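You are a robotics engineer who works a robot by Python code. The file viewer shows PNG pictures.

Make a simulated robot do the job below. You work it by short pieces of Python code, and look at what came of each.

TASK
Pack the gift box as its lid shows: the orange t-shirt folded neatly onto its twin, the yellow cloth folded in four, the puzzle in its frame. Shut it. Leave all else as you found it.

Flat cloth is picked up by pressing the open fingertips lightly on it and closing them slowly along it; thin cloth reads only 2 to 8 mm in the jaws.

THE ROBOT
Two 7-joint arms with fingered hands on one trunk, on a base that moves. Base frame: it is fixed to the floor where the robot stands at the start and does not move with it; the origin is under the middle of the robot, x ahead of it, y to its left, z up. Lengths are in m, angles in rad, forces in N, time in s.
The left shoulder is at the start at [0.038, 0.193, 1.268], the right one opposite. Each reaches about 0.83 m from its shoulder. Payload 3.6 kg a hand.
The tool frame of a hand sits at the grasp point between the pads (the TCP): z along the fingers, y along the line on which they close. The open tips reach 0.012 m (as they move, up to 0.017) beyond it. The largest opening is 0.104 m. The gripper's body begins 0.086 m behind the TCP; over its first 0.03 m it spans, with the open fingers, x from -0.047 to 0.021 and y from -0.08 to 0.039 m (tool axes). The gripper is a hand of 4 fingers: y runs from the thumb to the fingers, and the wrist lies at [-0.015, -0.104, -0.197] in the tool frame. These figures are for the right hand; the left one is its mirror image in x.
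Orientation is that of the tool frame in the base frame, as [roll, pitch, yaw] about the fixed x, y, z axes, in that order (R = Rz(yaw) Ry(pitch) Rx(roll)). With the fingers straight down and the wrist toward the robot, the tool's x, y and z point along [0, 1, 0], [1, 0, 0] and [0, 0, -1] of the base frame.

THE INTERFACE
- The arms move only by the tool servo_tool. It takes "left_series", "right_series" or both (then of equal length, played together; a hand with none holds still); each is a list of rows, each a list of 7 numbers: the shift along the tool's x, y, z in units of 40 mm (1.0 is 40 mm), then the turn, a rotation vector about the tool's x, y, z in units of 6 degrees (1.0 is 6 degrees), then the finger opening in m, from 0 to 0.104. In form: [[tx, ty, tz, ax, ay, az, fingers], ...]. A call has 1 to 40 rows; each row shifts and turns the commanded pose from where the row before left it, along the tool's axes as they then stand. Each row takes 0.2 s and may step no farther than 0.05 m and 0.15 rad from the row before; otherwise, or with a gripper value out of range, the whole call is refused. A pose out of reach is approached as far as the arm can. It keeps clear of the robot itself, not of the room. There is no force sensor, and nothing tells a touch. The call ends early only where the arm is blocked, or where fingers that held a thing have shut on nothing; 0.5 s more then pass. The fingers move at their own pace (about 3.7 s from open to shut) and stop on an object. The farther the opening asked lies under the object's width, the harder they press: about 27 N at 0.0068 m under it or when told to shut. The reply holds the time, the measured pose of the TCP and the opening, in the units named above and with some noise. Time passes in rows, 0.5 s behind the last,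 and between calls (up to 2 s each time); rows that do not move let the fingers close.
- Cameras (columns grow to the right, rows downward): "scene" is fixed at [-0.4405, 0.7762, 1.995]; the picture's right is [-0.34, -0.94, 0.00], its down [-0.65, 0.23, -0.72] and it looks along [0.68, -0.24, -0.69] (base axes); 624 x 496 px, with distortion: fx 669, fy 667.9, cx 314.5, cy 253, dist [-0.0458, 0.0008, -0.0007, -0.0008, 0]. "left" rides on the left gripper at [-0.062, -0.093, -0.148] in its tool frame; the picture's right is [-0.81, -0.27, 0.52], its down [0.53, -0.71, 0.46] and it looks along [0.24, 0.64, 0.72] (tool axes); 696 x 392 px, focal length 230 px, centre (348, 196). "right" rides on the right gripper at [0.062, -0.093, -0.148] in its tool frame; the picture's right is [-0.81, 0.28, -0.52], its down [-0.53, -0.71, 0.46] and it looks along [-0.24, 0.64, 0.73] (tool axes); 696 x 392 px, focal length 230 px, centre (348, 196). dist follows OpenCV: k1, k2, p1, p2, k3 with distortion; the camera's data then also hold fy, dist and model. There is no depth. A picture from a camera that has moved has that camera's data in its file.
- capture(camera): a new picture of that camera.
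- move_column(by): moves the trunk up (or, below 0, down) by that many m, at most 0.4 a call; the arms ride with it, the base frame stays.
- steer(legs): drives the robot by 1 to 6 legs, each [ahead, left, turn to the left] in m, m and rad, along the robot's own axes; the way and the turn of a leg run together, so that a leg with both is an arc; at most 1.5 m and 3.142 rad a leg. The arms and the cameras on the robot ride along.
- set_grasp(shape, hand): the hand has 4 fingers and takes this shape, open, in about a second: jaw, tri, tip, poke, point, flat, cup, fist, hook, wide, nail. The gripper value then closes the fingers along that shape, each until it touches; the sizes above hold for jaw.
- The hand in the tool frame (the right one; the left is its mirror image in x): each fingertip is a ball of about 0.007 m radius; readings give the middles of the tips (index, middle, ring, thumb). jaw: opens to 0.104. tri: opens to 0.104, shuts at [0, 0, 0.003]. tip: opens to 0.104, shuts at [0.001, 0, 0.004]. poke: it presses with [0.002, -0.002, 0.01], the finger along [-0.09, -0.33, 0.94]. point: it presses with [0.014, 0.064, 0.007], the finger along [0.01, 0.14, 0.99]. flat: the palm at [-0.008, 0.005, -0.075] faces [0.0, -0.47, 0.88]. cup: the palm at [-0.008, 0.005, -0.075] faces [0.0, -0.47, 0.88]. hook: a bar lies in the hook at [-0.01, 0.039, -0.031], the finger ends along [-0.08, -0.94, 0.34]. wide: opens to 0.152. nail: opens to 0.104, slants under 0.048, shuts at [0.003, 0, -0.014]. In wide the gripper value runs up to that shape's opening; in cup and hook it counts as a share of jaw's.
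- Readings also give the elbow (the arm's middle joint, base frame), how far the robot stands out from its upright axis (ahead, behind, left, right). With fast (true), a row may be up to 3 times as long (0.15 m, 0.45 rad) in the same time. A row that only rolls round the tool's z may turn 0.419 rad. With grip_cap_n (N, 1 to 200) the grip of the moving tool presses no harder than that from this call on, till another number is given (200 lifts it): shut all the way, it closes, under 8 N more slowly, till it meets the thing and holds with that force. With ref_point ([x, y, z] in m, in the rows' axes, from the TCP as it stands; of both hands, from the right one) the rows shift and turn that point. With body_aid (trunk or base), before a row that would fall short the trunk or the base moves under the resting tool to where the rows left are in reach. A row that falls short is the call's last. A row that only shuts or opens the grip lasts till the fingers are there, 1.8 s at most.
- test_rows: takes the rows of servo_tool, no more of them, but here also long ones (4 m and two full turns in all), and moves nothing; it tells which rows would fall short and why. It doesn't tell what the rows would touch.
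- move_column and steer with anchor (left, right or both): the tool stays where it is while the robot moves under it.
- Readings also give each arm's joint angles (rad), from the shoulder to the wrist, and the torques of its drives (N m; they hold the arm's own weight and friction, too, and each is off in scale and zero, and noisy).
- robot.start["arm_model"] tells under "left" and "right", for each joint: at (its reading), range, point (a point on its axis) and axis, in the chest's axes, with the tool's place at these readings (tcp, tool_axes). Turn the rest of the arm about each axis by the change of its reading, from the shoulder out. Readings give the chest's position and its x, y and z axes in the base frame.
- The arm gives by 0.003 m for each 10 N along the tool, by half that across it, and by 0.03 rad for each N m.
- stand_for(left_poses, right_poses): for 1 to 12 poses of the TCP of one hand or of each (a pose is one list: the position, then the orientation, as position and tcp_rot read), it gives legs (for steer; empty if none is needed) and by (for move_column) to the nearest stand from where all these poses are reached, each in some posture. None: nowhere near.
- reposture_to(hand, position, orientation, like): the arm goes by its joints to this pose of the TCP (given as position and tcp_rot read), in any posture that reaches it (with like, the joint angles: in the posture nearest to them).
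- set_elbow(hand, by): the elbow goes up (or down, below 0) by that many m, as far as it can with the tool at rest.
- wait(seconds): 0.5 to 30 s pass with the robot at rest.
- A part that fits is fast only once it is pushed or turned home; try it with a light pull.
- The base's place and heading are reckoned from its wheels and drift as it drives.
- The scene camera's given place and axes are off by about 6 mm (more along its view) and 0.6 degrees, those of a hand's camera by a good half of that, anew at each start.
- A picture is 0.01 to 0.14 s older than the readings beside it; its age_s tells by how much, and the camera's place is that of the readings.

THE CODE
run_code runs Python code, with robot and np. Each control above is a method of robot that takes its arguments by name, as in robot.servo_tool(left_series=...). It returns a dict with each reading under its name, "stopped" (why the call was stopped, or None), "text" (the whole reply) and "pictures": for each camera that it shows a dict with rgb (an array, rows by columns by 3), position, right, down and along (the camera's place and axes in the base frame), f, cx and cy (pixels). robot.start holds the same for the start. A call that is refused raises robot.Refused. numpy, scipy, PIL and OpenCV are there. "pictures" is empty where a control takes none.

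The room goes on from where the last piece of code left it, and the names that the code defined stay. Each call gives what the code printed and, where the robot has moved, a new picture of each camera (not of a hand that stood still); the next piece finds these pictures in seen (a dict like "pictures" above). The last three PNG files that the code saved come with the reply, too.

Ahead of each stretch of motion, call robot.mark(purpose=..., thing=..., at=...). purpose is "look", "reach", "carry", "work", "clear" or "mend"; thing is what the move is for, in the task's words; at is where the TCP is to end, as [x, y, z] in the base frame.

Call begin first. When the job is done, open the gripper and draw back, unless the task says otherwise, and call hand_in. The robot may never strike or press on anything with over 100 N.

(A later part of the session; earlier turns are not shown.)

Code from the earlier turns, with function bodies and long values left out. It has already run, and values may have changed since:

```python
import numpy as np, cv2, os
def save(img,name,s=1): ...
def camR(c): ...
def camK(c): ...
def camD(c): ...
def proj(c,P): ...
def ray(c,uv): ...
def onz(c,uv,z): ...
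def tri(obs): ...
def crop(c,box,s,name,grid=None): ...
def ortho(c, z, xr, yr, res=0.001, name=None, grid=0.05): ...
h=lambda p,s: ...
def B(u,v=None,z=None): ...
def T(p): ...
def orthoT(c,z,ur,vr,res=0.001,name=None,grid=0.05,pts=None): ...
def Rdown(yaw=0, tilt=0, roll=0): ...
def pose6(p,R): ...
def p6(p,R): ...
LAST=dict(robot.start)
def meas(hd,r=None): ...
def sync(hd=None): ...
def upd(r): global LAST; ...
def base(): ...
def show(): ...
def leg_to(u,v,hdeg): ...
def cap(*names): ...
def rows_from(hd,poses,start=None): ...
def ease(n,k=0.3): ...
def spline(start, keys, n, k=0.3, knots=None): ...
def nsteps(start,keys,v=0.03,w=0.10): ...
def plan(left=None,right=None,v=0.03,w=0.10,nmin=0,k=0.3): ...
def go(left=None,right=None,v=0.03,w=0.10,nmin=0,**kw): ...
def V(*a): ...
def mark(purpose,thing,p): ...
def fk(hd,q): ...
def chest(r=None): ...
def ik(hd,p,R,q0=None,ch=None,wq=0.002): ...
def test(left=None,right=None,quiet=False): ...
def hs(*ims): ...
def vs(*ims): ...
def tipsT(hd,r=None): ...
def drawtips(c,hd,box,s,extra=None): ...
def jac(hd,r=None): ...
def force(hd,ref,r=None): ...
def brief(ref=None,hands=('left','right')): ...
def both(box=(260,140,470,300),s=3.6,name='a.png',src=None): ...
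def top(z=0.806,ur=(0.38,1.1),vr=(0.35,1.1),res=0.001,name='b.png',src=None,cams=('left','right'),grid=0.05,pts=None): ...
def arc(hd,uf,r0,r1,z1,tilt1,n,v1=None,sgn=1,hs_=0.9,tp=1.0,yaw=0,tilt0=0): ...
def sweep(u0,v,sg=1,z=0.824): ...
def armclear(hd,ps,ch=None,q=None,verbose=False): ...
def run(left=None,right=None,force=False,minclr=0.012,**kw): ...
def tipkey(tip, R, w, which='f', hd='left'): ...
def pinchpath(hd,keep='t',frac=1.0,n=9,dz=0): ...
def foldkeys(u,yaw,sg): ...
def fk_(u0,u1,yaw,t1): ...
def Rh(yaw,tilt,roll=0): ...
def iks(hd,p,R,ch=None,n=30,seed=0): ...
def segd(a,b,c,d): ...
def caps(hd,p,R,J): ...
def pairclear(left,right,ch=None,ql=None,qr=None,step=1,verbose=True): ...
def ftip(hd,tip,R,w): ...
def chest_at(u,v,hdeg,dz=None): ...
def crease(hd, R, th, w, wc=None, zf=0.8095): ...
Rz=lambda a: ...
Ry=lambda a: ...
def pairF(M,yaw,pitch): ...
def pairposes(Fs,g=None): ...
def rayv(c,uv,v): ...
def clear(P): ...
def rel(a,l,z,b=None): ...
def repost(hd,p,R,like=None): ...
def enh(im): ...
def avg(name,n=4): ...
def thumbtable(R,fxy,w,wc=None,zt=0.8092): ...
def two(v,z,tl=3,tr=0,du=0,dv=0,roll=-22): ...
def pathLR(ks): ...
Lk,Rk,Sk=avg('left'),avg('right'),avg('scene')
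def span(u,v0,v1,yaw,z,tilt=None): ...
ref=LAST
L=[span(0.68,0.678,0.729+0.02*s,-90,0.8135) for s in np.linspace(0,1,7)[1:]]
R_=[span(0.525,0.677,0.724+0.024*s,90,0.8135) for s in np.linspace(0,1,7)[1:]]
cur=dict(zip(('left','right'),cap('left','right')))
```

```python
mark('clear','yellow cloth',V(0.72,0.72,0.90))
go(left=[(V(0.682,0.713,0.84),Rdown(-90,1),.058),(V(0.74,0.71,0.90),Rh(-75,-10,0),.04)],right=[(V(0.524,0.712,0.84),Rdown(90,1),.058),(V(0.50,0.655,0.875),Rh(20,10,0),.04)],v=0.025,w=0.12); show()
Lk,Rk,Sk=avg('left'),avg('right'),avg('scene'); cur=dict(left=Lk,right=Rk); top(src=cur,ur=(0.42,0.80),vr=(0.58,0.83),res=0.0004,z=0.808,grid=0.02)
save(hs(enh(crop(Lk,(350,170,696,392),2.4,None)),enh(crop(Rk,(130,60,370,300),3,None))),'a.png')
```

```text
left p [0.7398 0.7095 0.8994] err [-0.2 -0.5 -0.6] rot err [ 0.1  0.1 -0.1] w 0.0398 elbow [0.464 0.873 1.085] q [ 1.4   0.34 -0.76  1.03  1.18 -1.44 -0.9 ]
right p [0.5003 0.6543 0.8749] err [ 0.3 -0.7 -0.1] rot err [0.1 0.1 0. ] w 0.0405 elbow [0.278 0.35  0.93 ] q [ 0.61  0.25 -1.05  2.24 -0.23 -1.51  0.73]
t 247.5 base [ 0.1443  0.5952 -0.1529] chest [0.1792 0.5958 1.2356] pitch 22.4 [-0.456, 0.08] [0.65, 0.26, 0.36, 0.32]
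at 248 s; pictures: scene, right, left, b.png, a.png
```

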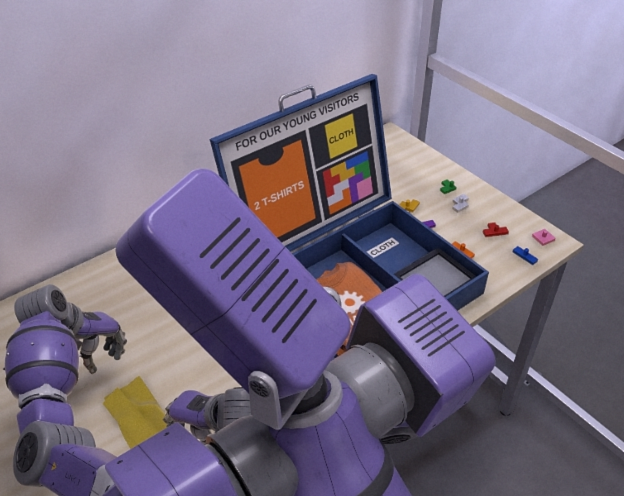

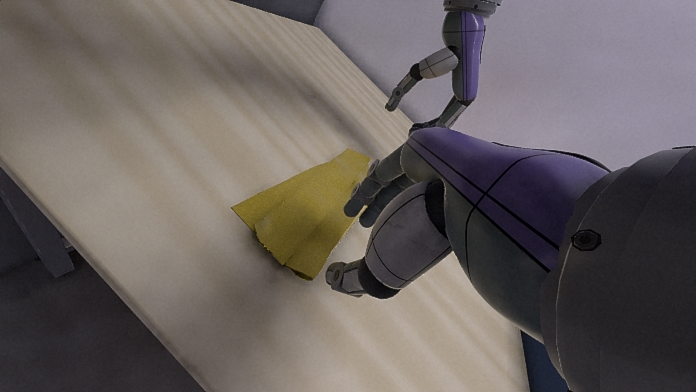

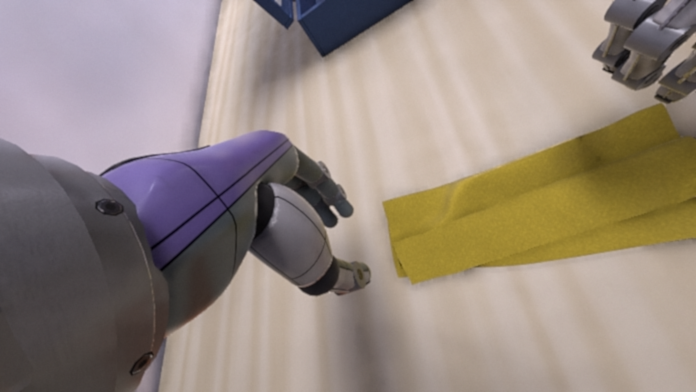

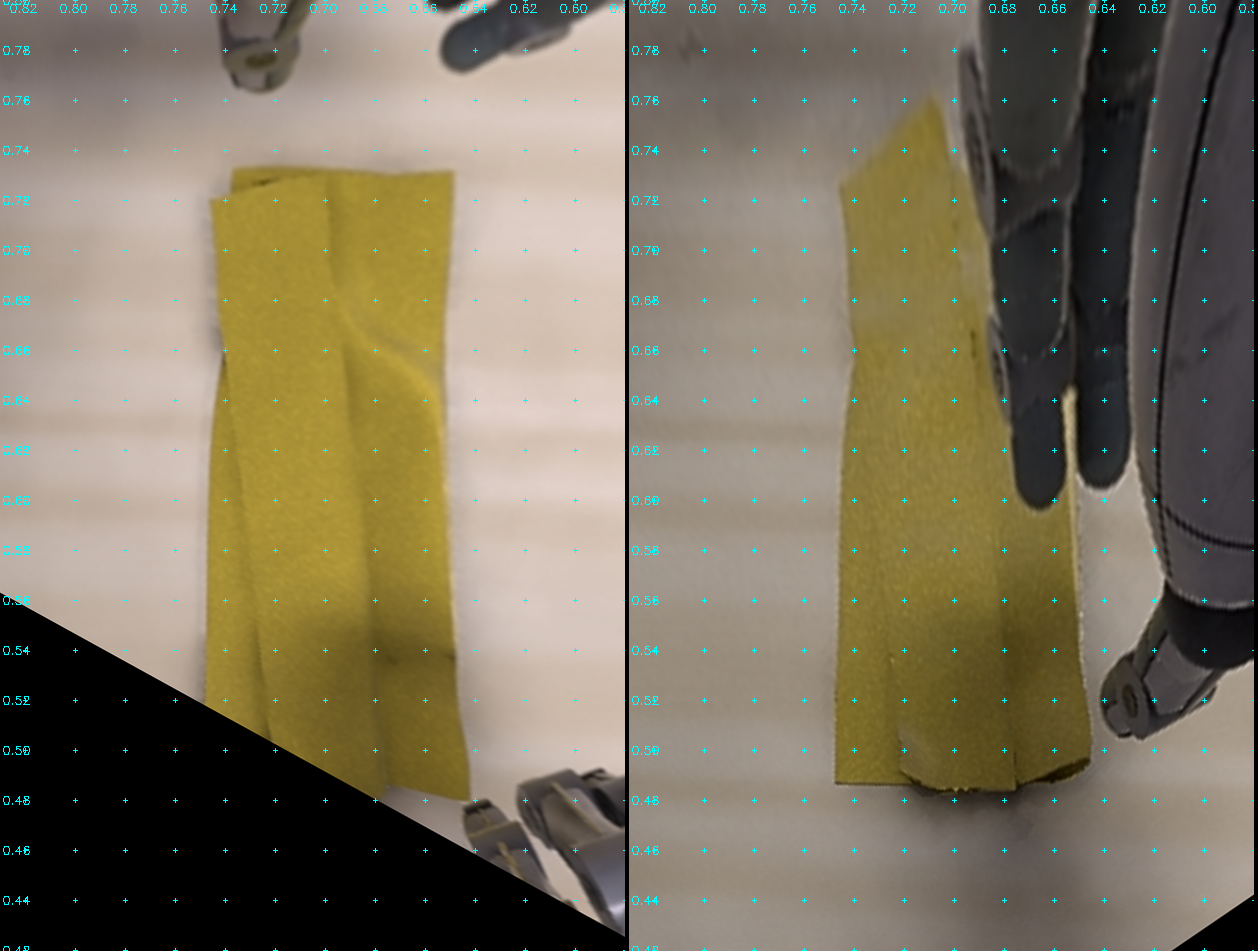

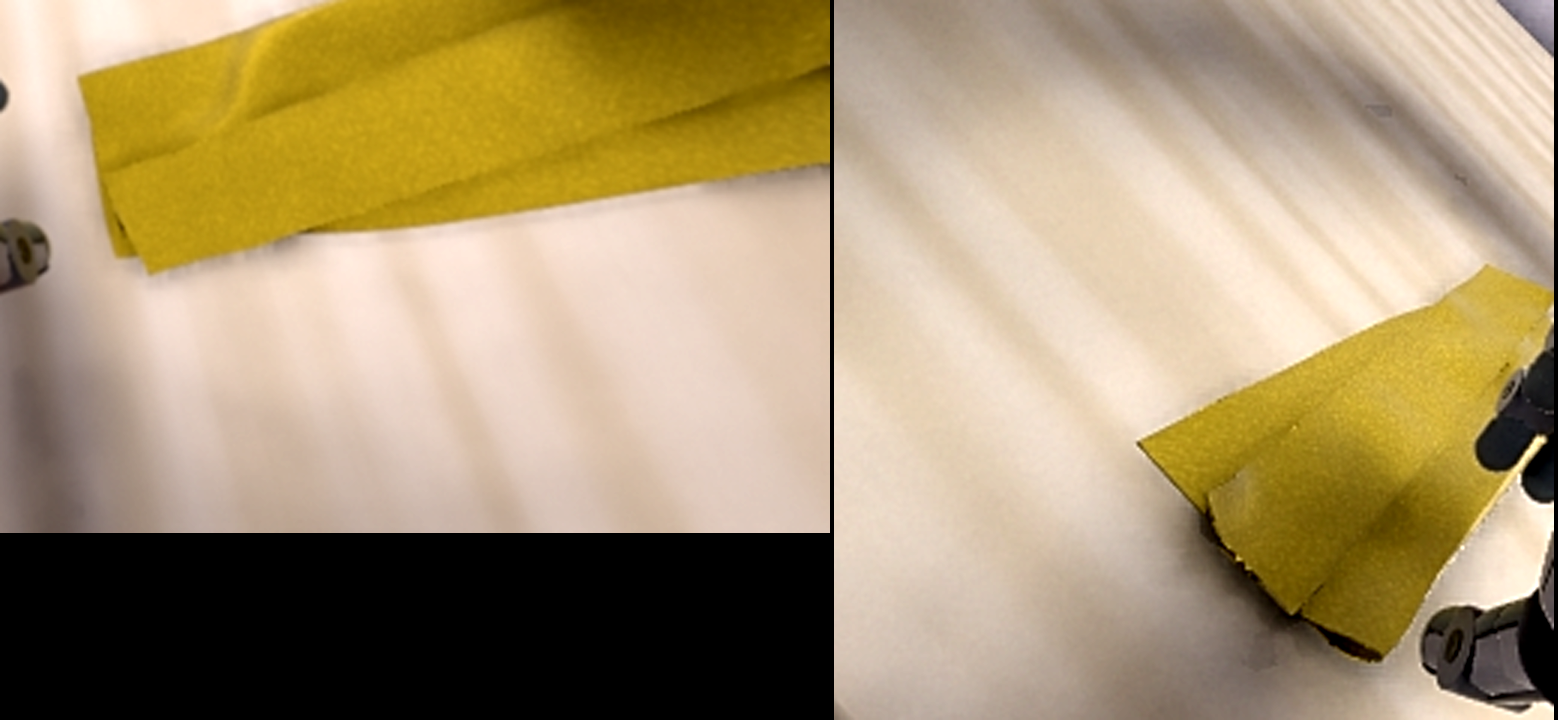

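```python
Rk,Lk=avg('right',10),avg('left',8)
def gam(im,g=0.7): return (255*(enh(im)/255.)**g).astype(np.uint8)
save(hs(gam(crop(Rk,(235,215,325,290),10,None)),gam(crop(Lk,(378,192,440,290),8,None))),'a.png')
```

```text
at 248 s; pictures: a.png
```

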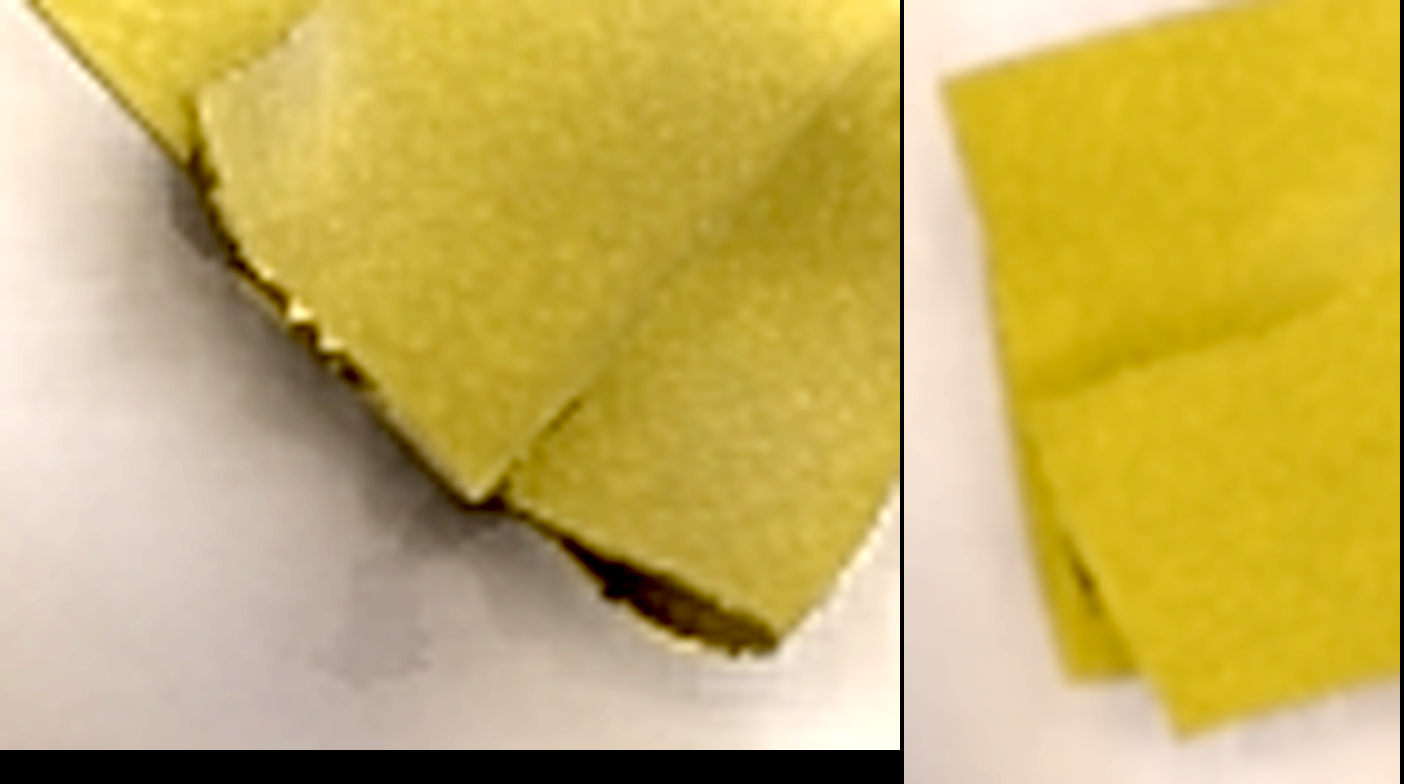

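```python
mark('mend','yellow cloth',V(0.505,0.70,0.813))
go(left=[(V(0.69,0.74,0.875),Rh(-85,-5,0),.045)],right=[span(0.506,0.661,0.711,90,0.85),span(0.506,0.661,0.711,90,0.825)],v=0.022,w=0.12); ref=LAST
go(right=[span(0.506,0.661,0.711,90,0.8132,tilt=1.0)],v=0.004); brief(ref,['right'])
run(right=[span(0.506,0.661,0.711+0.028*s,90,0.8128,tilt=0.7) for s in np.linspace(0,1,8)[1:]]); brief(ref,['right'])
Lk,Rk=avg('left',2),avg('right',2); cur=dict(left=Lk,right=Rk); top(src=cur,ur=(0.44,0.78),vr=(0.60,0.80),res=0.0004,z=0.806,grid=0.02,pts=tipsT('right'))
```

```text
right [0.5067 0.6853 0.8143] err [ 0.7 -0.7  1.1] w 0.0374 F [-1.1 -1.8  3.3] tipz [0.8039 0.8038 0.8076 0.8032]
right [0.5064 0.6987 0.8135] err [ 0.4 -1.3  0.7] w 0.0666 F [ 0.1 -0.3  1.4] tipz [0.8031 0.8036 0.8069 0.803 ]
at 254 s; pictures: scene, right, left, b.png
```

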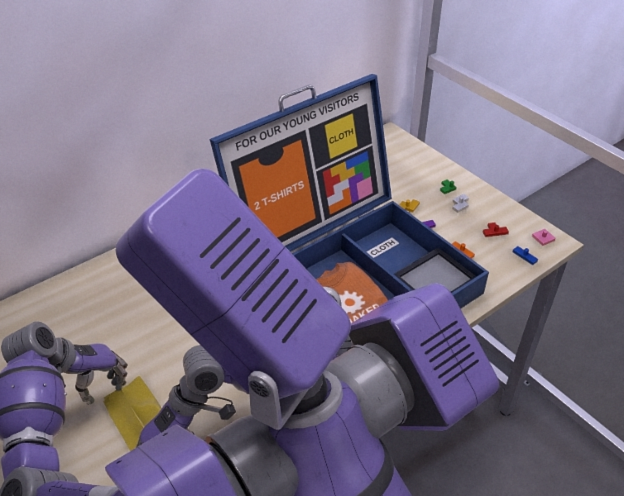

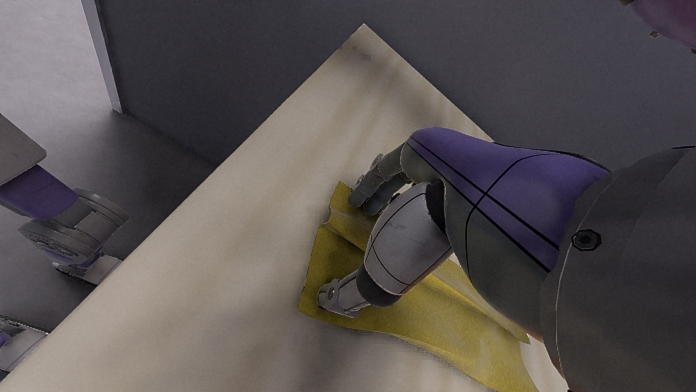

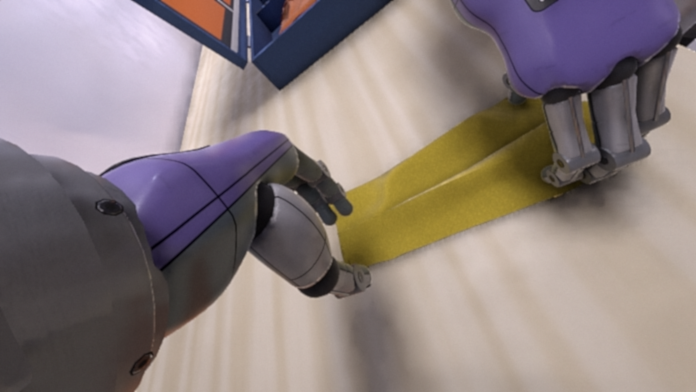

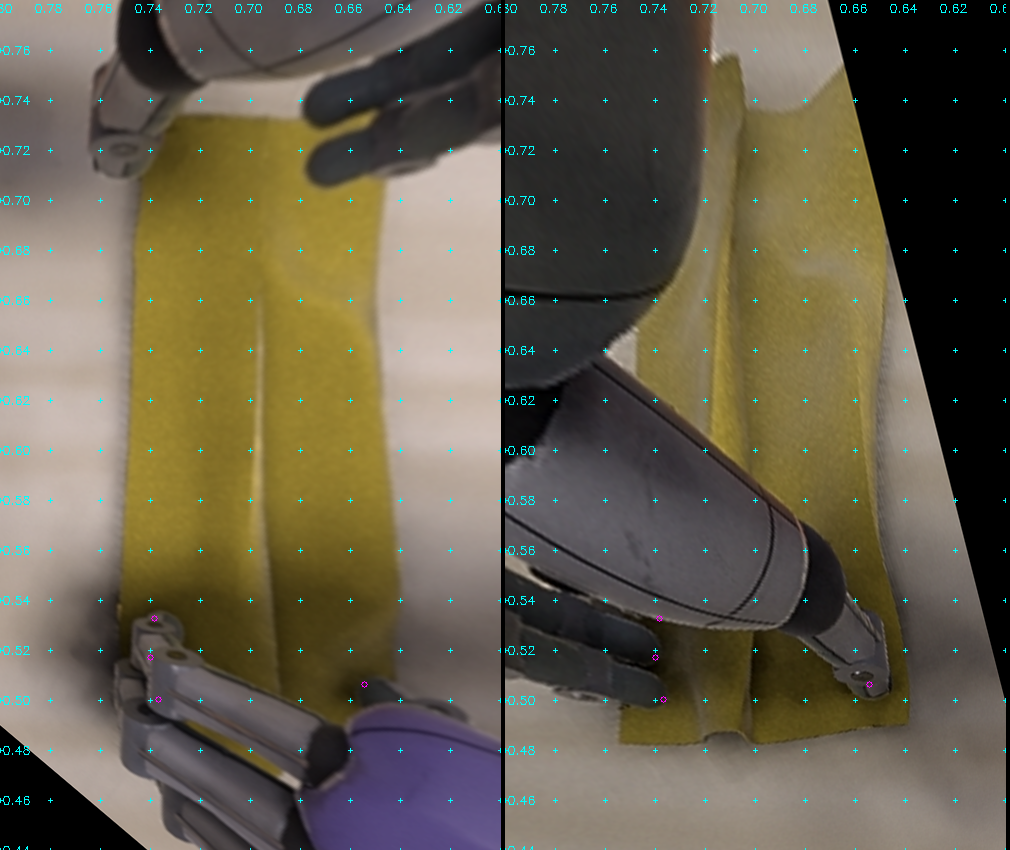

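```python
go(left=[span(0.70,0.680,0.734,-90,0.84),span(0.70,0.680,0.734,-90,0.822)],v=0.018); refL=LAST
go(left=[span(0.70,0.680,0.734,-90,0.8128)],v=0.004); brief(refL,['left'])
ss=np.linspace(0,1,8)[1:]
run(left=[span(0.70,0.680-0.024*s,0.734,-90,0.8126) for s in ss],right=[span(0.506,0.659-0.015*s,0.739,90,0.8124,tilt=0.9) for s in ss]); brief(refL,['left']); brief(ref,['right'])
Lk,Rk=avg('left',2),avg('right',2); cur=dict(left=Lk,right=Rk); top(src=cur,ur=(0.44,0.78),vr=(0.60,0.80),res=0.0004,z=0.806,grid=0.02,pts=np.r_[tipsT('left'),tipsT('right')])
```

```text
left [0.7004 0.7065 0.8142] err [ 0.4 -0.5  1.4] w 0.0409 F [-0.2  0.6  2.4] tipz [0.8039 0.8036 0.8073 0.8032]
left [0.7004 0.6945 0.8136] err [ 0.4 -0.5  1. ] w 0.0663 F [-0.1  1.2  1.7] tipz [0.8024 0.8028 0.8059 0.8024]
right [0.5067 0.6898 0.8124] err [ 0.7 -1.7 -0. ] w 0.0826 F [-0.4 -2.   2.7] tipz [0.8013 0.803  0.806  0.8015]
at 258 s; pictures: scene, right, left, b.png
```

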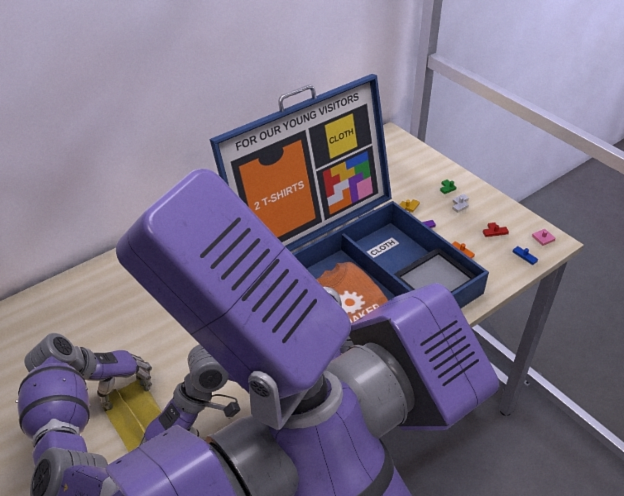

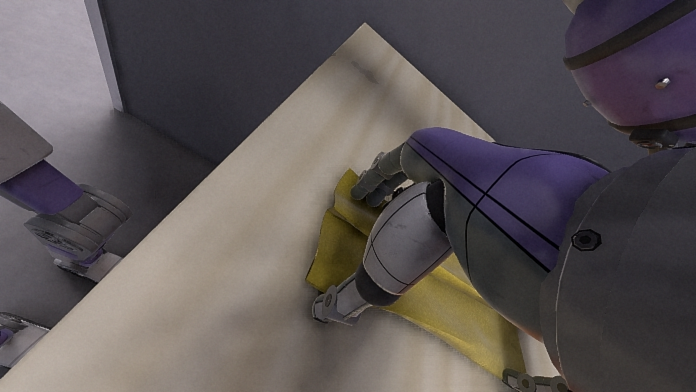

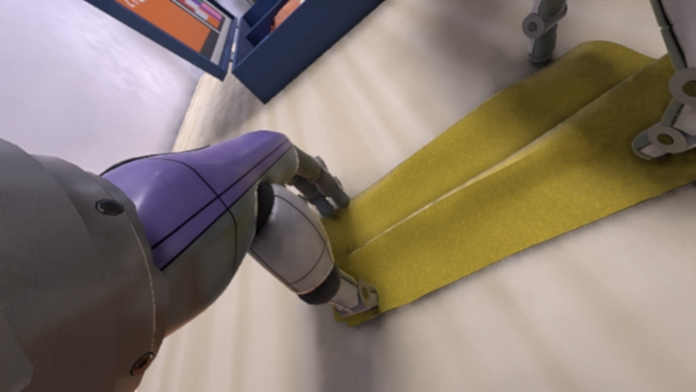

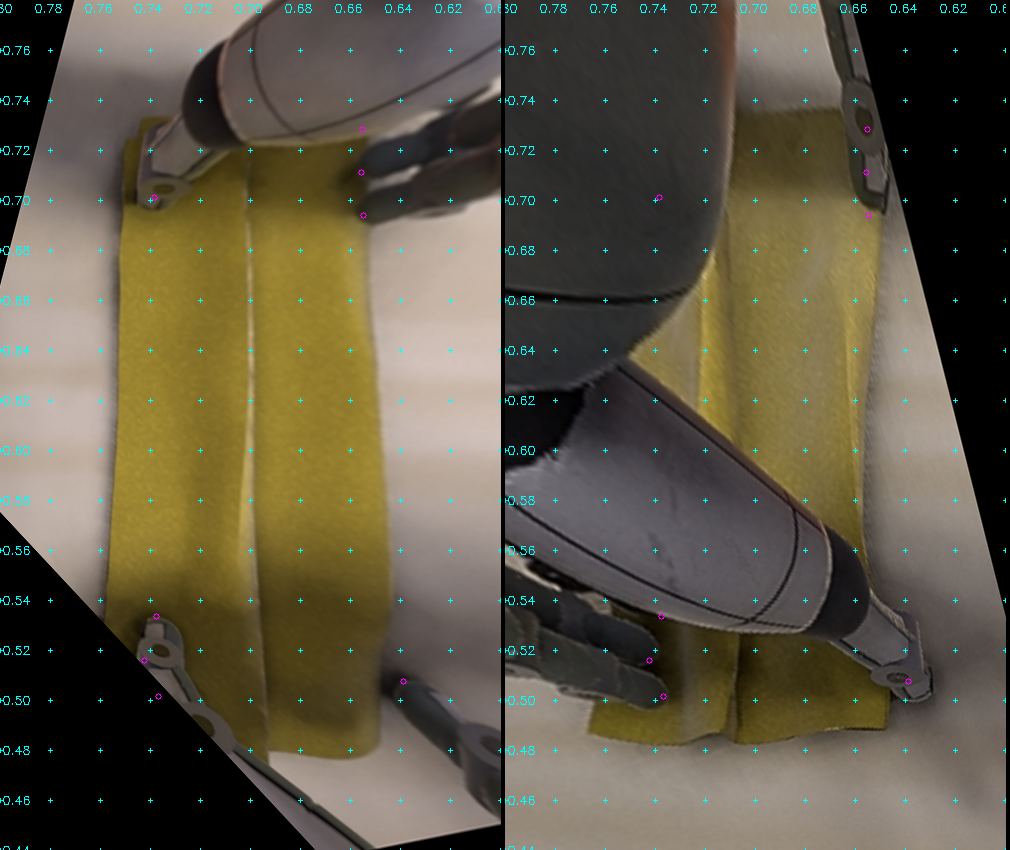

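```python
PL=Rh(-15,2.5,-4); PR=Rh(15,2.5,0)
mark('mend','yellow cloth',V(0.702,0.736,0.825))
pl=plan(left=[(V(0.70,0.70,0.84),Rdown(-85,1),.06),(V(0.702,0.725,0.855),Rh(-45,2,-2),.045),(V(0.702,0.737,0.828),PL,.036)],right=[(V(0.507,0.695,0.84),Rdown(85,1),.075),(V(0.512,0.725,0.855),Rh(45,2,0),.05),(V(0.517,0.748,0.828),PR,.036)],w=0.12)
test(**pl); w,_,_=pairclear(pl['left'],pl['right'],step=3)
if w>0.005:
    run(**pl); Lk,Rk=avg('left',2),avg('right',2); cur=dict(left=Lk,right=Rk); top(src=cur,ur=(0.44,0.78),vr=(0.60,0.80),res=0.0004,z=0.806,grid=0.02,pts=np.r_[tipsT('left'),tipsT('right')])
```

```text
TEST: every row is in reach
[0.7  0.7  0.82] [ 1.22  0.36 -0.71  1.    1.36 -1.35 -1.28] 0.000 | [0.51 0.69 0.82] [ 1.06  0.34 -1.17  1.78  0.98 -1.1  -0.39] 0.000 gap 0.100 5 3 env 0.070
[0.7  0.7  0.84] [ 1.16  0.44 -0.67  1.19  1.3  -1.29 -1.03] 0.000 | [0.51 0.7  0.85] [ 1.02  0.32 -1.13  1.88  0.8  -1.16 -0.12] 0.000 gap 0.083 5 3 env 0.067
[0.7  0.72 0.85] [ 1.05  0.5  -0.6   1.4   1.14 -1.19 -0.63] 0.000 | [0.51 0.71 0.85] [ 0.91  0.23 -1.09  1.95  0.44 -1.29  0.24] 0.000 gap 0.055 5 3 env 0.065
[0.7  0.73 0.85] [ 0.94  0.51 -0.53  1.55  0.88 -1.14 -0.23] 0.000 | [0.51 0.73 0.85] [ 0.82  0.11 -1.09  1.94  0.12 -1.42  0.52] 0.000 gap 0.034 5 3 env 0.085
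[0.7  0.73 0.84] [ 0.84  0.46 -0.47  1.62  0.61 -1.13  0.09] 0.000 | [0.52 0.74 0.84] [ 0.75 -0.   -1.12  1.84 -0.15 -1.5   0.76] 0.000 gap 0.031 5 3 env 0.098
[0.7  0.74 0.83] [ 0.8   0.42 -0.45  1.64  0.48 -1.13  0.22] 0.000 | [0.52 0.75 0.83] [ 0.72 -0.06 -1.13  1.78 -0.25 -1.52  0.87] 0.000 gap 0.009 1 5 env 0.101
at 262 s; pictures: scene, right, left, b.png
```

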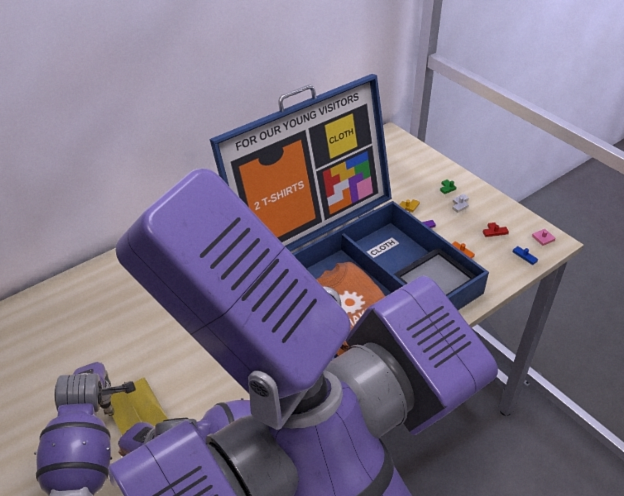

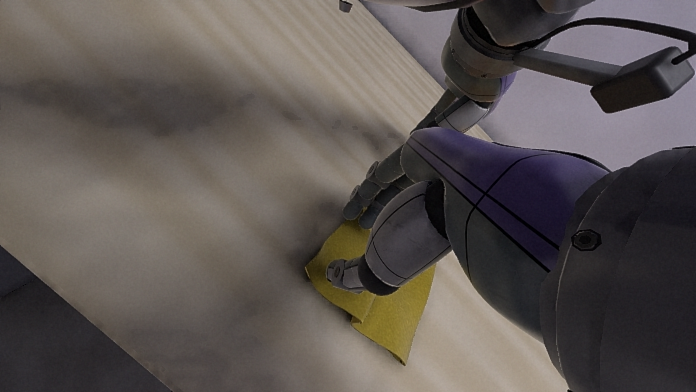

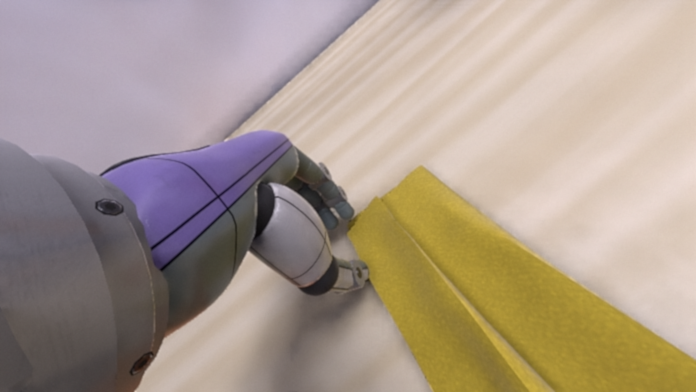

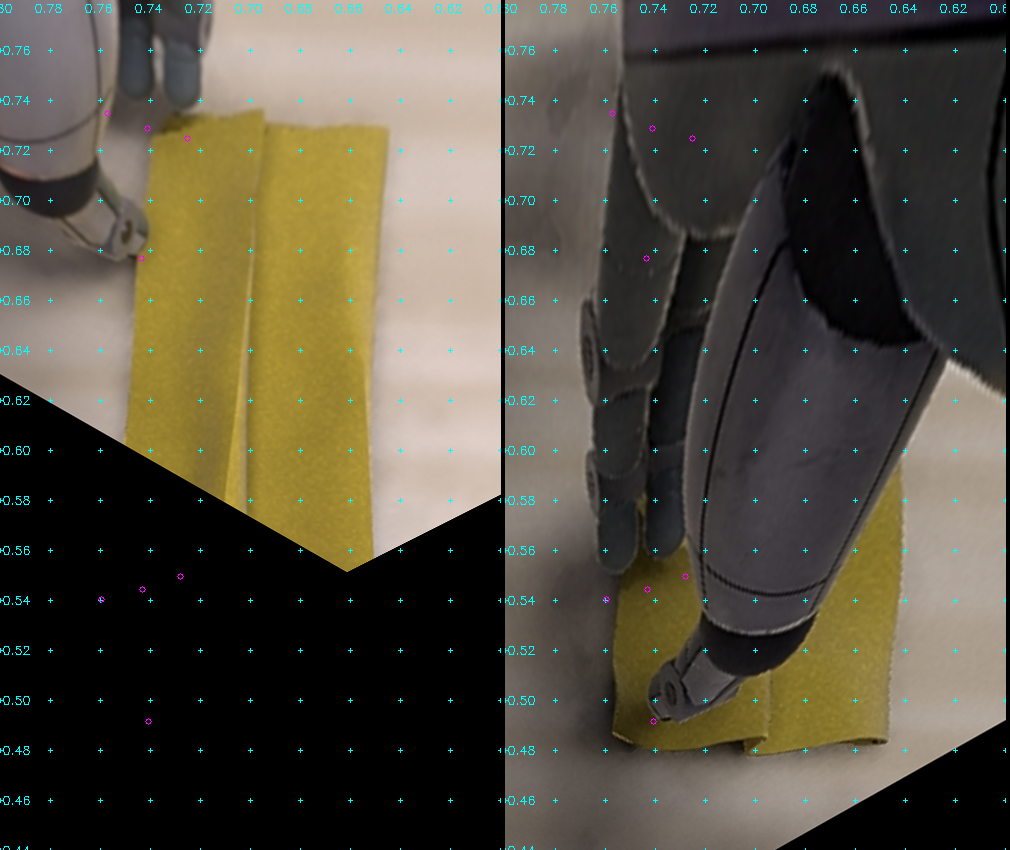

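```python
import inspect
l,r_=cap('left','right'); src={'left':l,'right':r_}
save(hs(l['rgb'],r_['rgb']),'a.png')
pts=np.vstack([tipsT('left'),tipsT('right')])
top(0.806,(0.42,0.80),(0.58,0.86),0.0006,'b.png',src=src,grid=0.02,pts=pts)
both((260,140,470,300),3.6,'c.png',src=src)
```

```text
at 262 s; pictures: a.png, b.png, c.png
```

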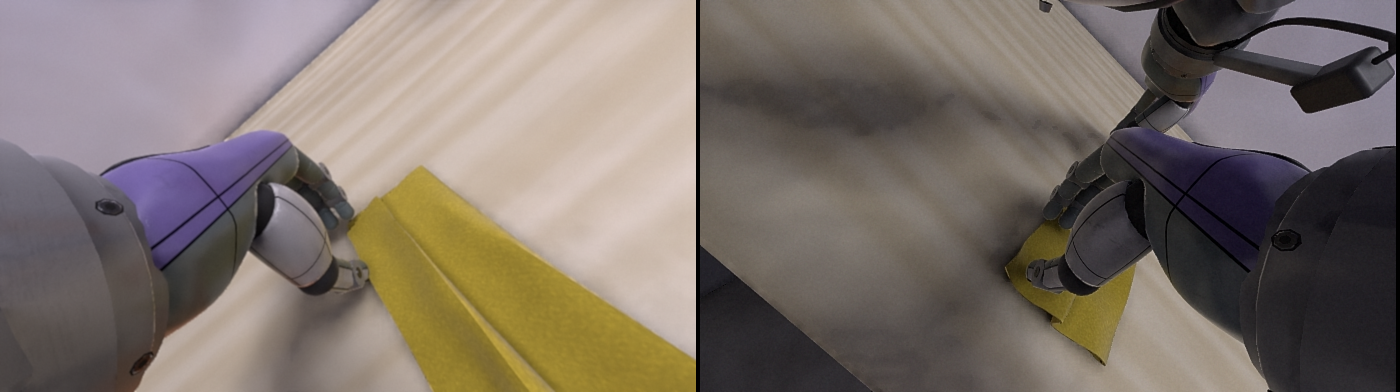

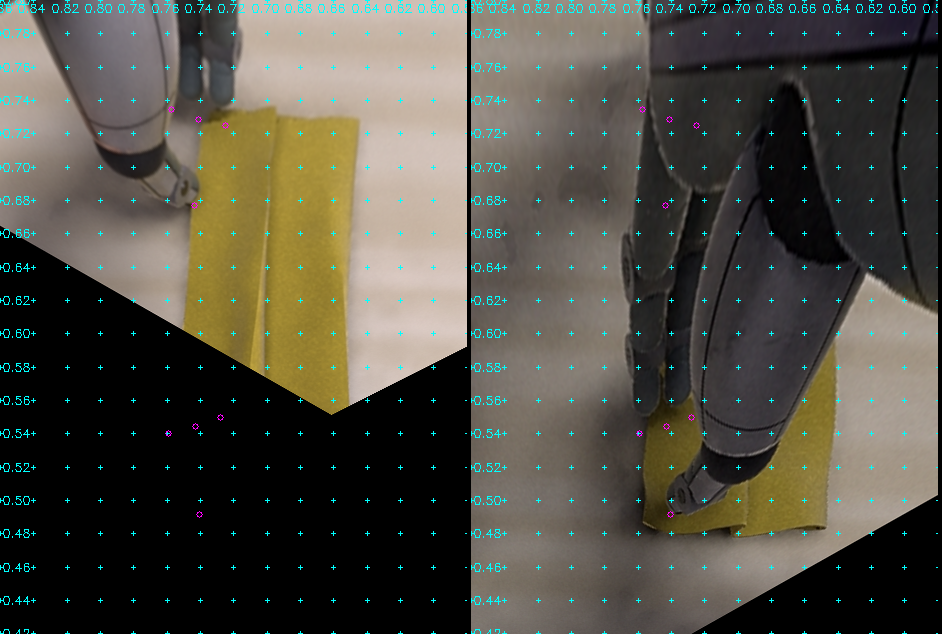

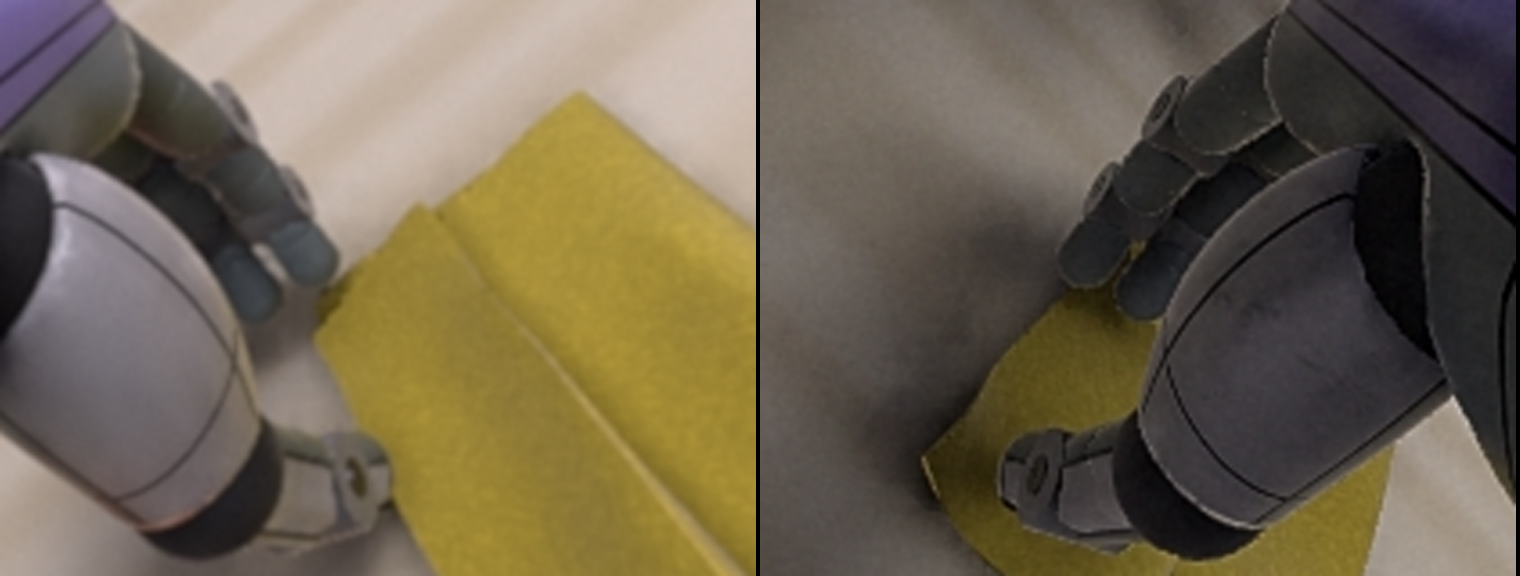

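```python
def chk(pl,pr,Rl=PL,Rr=PR):
    return pairclear([(V(*pl),Rl,0)],[(V(*pr),Rr,0)])
chk((0.702,0.737,0.828),(0.517,0.748,0.828))
chk((0.700,0.728,0.812),(0.517,0.744,0.812))
chk((0.683,0.733,0.812),(0.534,0.749,0.812))
chk((0.683,0.70,0.95),(0.534,0.716,0.95))
chk((0.683,0.76,0.83),(0.534,0.776,0.83))
print(LAST['text'][:1500])
```

```text
[0.7  0.74 0.83] [ 0.84  0.5  -0.55  1.64  0.52 -1.09  0.31] 0.000 | [0.52 0.75 0.83] [ 0.78 -0.03 -1.19  1.78 -0.21 -1.54  0.93] 0.000 gap 0.022 1 5 env 0.098
[0.7  0.73 0.81] [ 0.82  0.47 -0.57  1.61  0.49 -1.05  0.31] 0.000 | [0.52 0.74 0.81] [ 0.76 -0.01 -1.19  1.75 -0.21 -1.49  0.95] 0.000 gap 0.020 1 5 env 0.098
[0.68 0.73 0.81] [ 0.77  0.51 -0.55  1.68  0.48 -1.06  0.33] 0.000 | [0.53 0.75 0.81] [ 0.79 -0.03 -1.17  1.69 -0.19 -1.46  0.94] 0.000 gap 0.008 1 5 env 0.098
[0.68 0.7  0.95] [ 0.99  0.48 -0.54  1.91  0.55 -1.47  0.46] 0.000 | [0.53 0.72 0.95] [ 0.93 -0.07 -1.03  2.04 -0.06 -1.88  0.78] 0.000 gap 0.012 5 3 env 0.110
[0.68 0.76 0.83] [ 0.77  0.57 -0.51  1.72  0.56 -1.08  0.31] 0.000 | [0.53 0.78 0.83] [ 0.82 -0.12 -1.18  1.64 -0.2  -1.5   0.93] 0.000 gap 0.003 1 5 env 0.103
t: 261.8
left_position: [0.4432, 0.9162, 0.8277]
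left_tcp_rot: [3.1, 0.07, 1.62]
left_width: 0.0365
left_shape: jaw
left_fingertips: [[-0.0054, 0.0249, 0.0036], [0.0114, 0.0246, 0.0033], [0.0282, 0.0262, -0.0001], [0.0004, -0.0263, 0.0029]]
left_joint angles: [0.84, 0.496, -0.55, 1.637, 0.517, -1.091, 0.309]
left_joint torques: [8.23, 3.66, 5.18, 4.56, -0.07, 0.59, 0.07]
left_elbow: [0.045, 0.983, 0.985]
right_position: [0.264, 0.8699, 0.8284]
right_tcp_rot: [3.098, -0.004, 2.143]
right_width: 0.0354
right_shape: jaw
right_fingertips: [[0.0055, 0.0253, 0.0045], [-0.0113, 0.0251, 0.0035], [-0.0272, 0.0263, 0.0005], [0.0001, -0.0266, 0.003]]
right_joint angles: [0.778, -0.028, -1.183, 1.78, -0.202, -1.536, 0.932]
right_joint torques: [6.88, -7.68, 2.14, 5.48, -0.43, 0.44, 0.29]
right_elbow: [0.176, 0.517, 0.944]
left joints allow a turn about the tool's z of: [1.745, -0.349]
right joints allow a turn about the tool's z of: [0.349, -1.571]
trunk travel left (down, up): [-0.456, 0.08]
robot x, y, heading: [-0.0446, 0.6108, 0.308]
stands out: [0.62, 0.26, 0.4, 0.26]
chest position: [-0.0114, 0.622, 1.2356]
chest axes: [[0.8816, 0.279, -0.3808], [-0.3017, 0.9534, 0.0], [0.363, 0.1149, 0.9247]]
at 262 s; pictures: none, as the robot has not moved
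```

```python
PR=Rh(15,2.5,5); PL=Rh(-15,2.5,-4)
chk((0.683,0.733,0.812),(0.534,0.749,0.812),PL,PR)
ref=LAST
mark('reach','yellow cloth',V(0.700,0.729,0.812))
go(left=[(V(0.700,0.730,0.819),PL,0.036),(V(0.700,0.729,0.8120),PL,0.036)],right=[(V(0.517,0.745,0.819),PR,0.036),(V(0.517,0.744,0.8120),PR,0.036)],v=0.01,nmin=4)
brief(ref)
l,r_=cap('left','right'); src={'left':l,'right':r_}
both((260,140,470,300),3.6,'c.png',src=src)
```

```text
[0.68 0.73 0.81] [ 0.77  0.51 -0.55  1.68  0.48 -1.06  0.33] 0.000 | [0.53 0.75 0.81] [ 0.77  0.01 -1.14  1.73 -0.14 -1.39  0.95] 0.000 gap 0.010 5 3 env 0.097
left [0.7    0.7291 0.8148] err [-0.   0.1  2.8] w 0.0369 F [-1.   1.8  4.8] tipz [0.8057 0.8048 0.8071 0.8039]
right [0.5167 0.7433 0.8142] err [-0.3 -0.7  2.2] w 0.0358 F [1.5 2.9 1.6] tipz [0.8043 0.8039 0.8056 0.803 ]
at 263 s; pictures: scene, right, left, c.png
```

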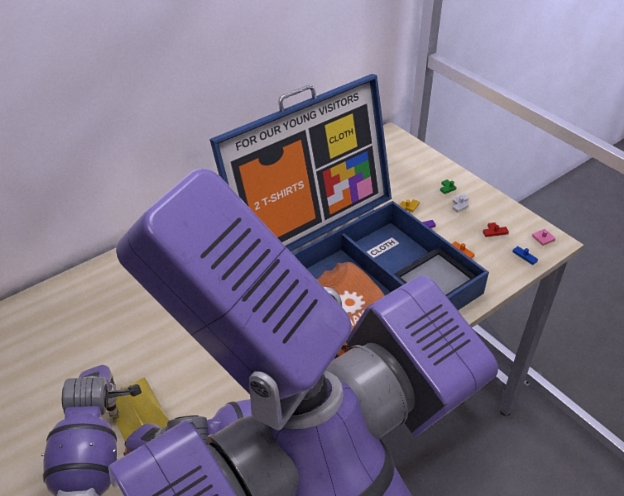

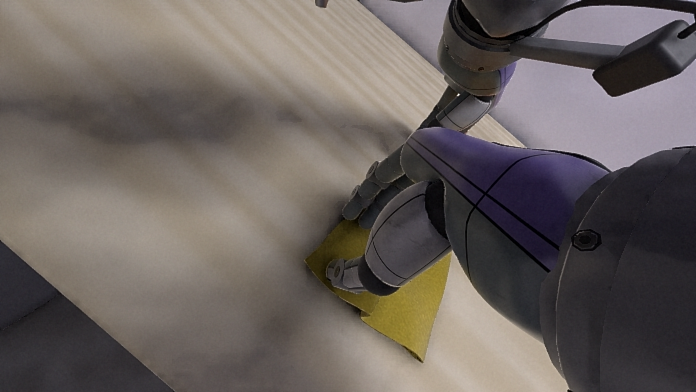

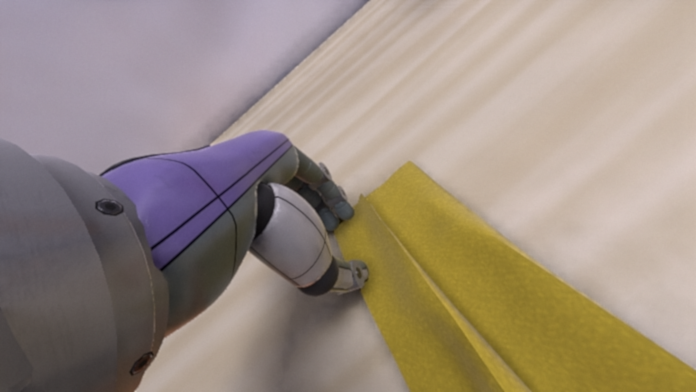

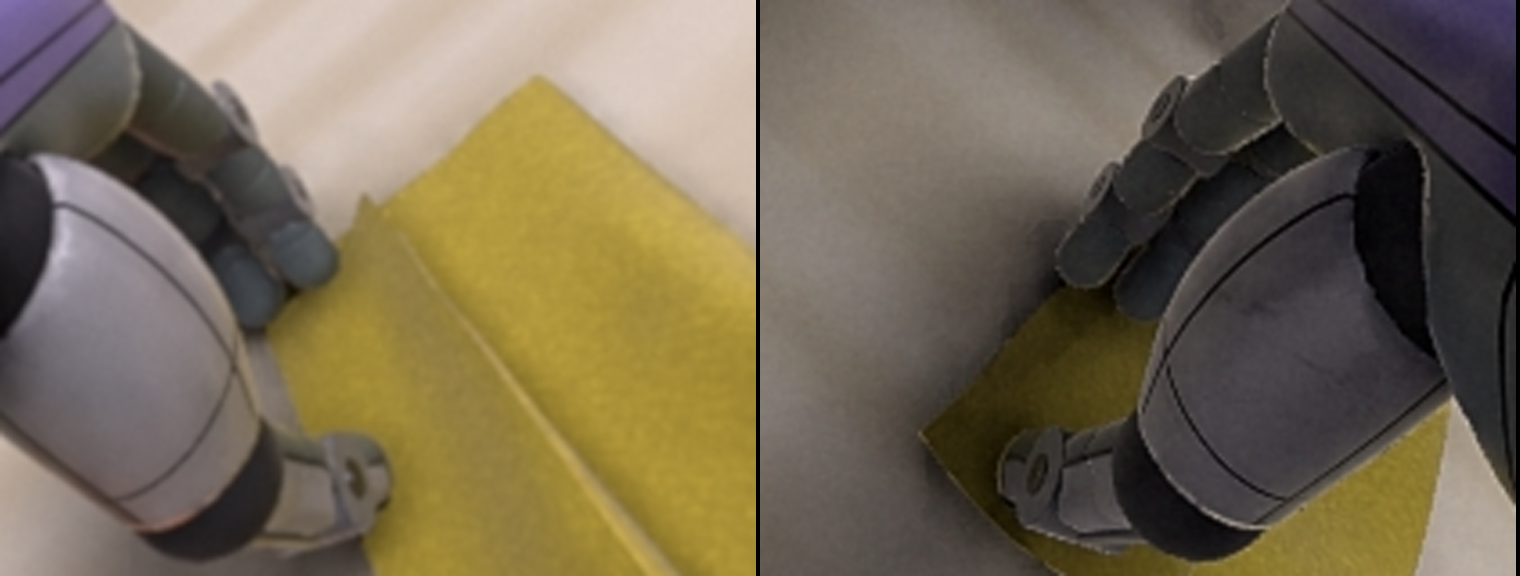

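```python
mark('reach','yellow cloth',V(0.685,0.733,0.812))
run(left=pinchpath('left','t',0.8),right=pinchpath('right','f',0.8))
brief(ref)
l,r_=cap('left','right'); src={'left':l,'right':r_}
both((260,140,470,300),3.6,'c.png',src=src)
```

```text
left [0.6865 0.7326 0.8126] err [ 0.4 -0.1  1.2] w 0.0006 F [ 1.5 -0.1  2.7] tipz [0.8058 0.8037 0.804  0.8116]
right [0.5313 0.7471 0.8144] err [ 0.4 -0.6  1.8] w 0.0056 F [-0.4  1.2  1.3] tipz [0.8045 0.8039 0.8039 0.8085]
at 266 s; pictures: scene, right, left, c.png
```

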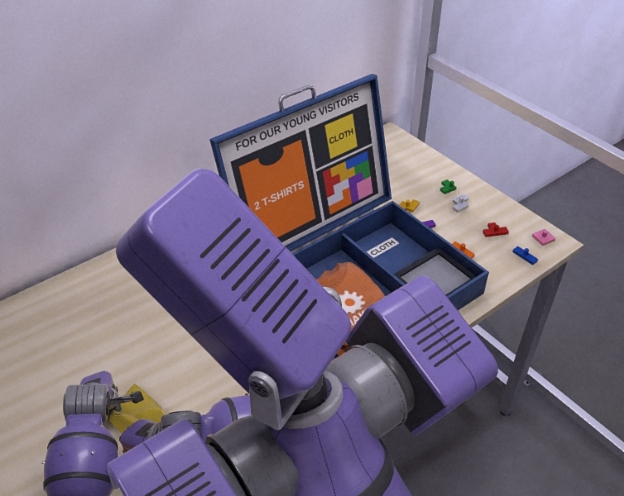

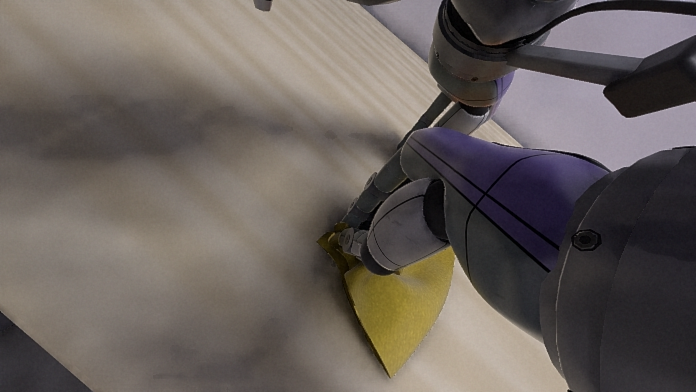

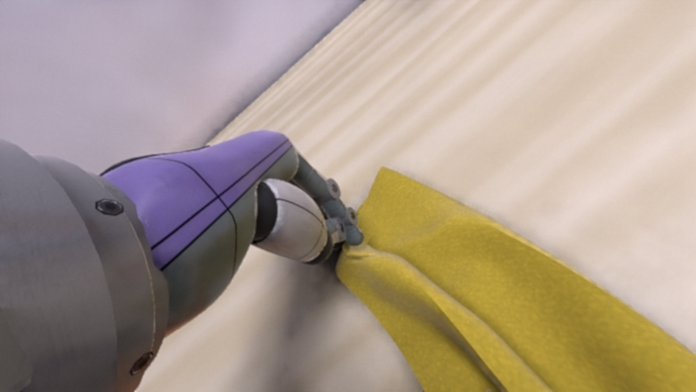

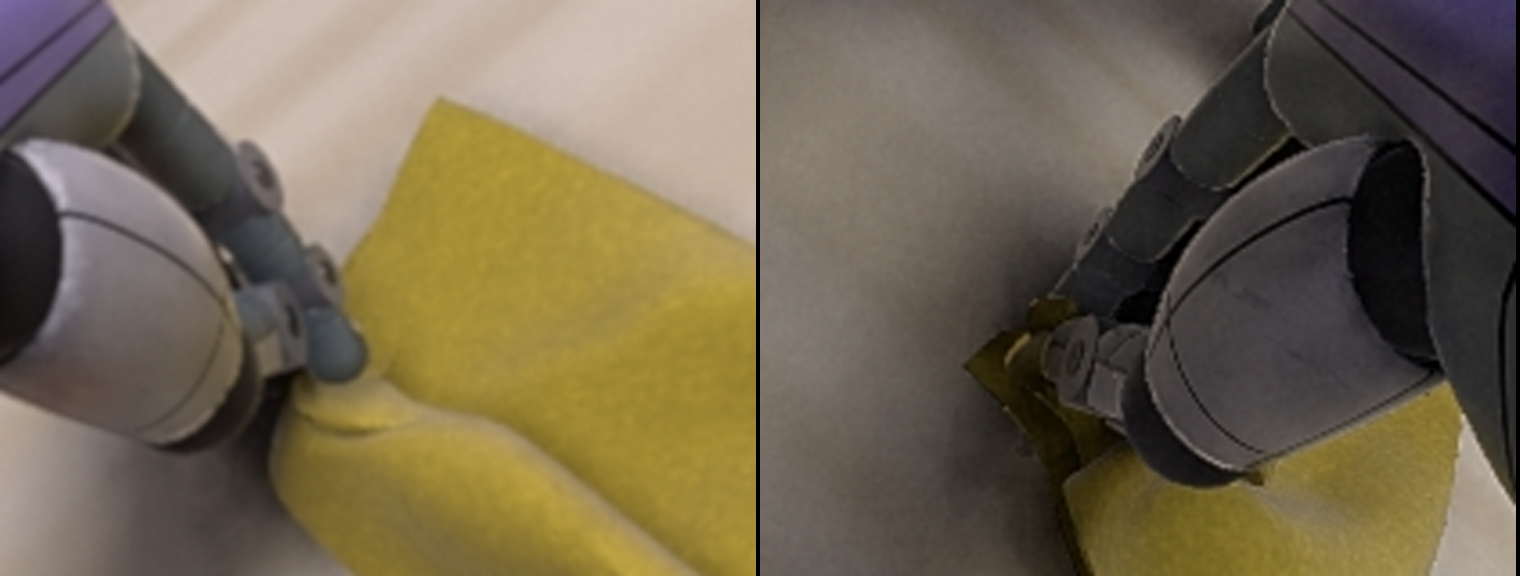

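```python
pts=np.vstack([tipsT('left'),tipsT('right')]); print(pts)
top(0.806,(0.42,0.80),(0.58,0.86),0.0006,'b.png',src=src,grid=0.02,pts=pts)
la=avg('left',4)
save(crop(la,(300,150,620,392),4,None),'a.png')
```

```text
[[0.6824 0.7277 0.8128]
 [0.694  0.7432 0.8107]
 [0.6967 0.7588 0.811 ]
 [0.698  0.7318 0.8186]
 [0.5423 0.7541 0.8115]
 [0.5441 0.7387 0.8109]
 [0.5434 0.7224 0.8109]
 [0.5303 0.7474 0.8155]]
at 266 s; pictures: b.png, a.png
```

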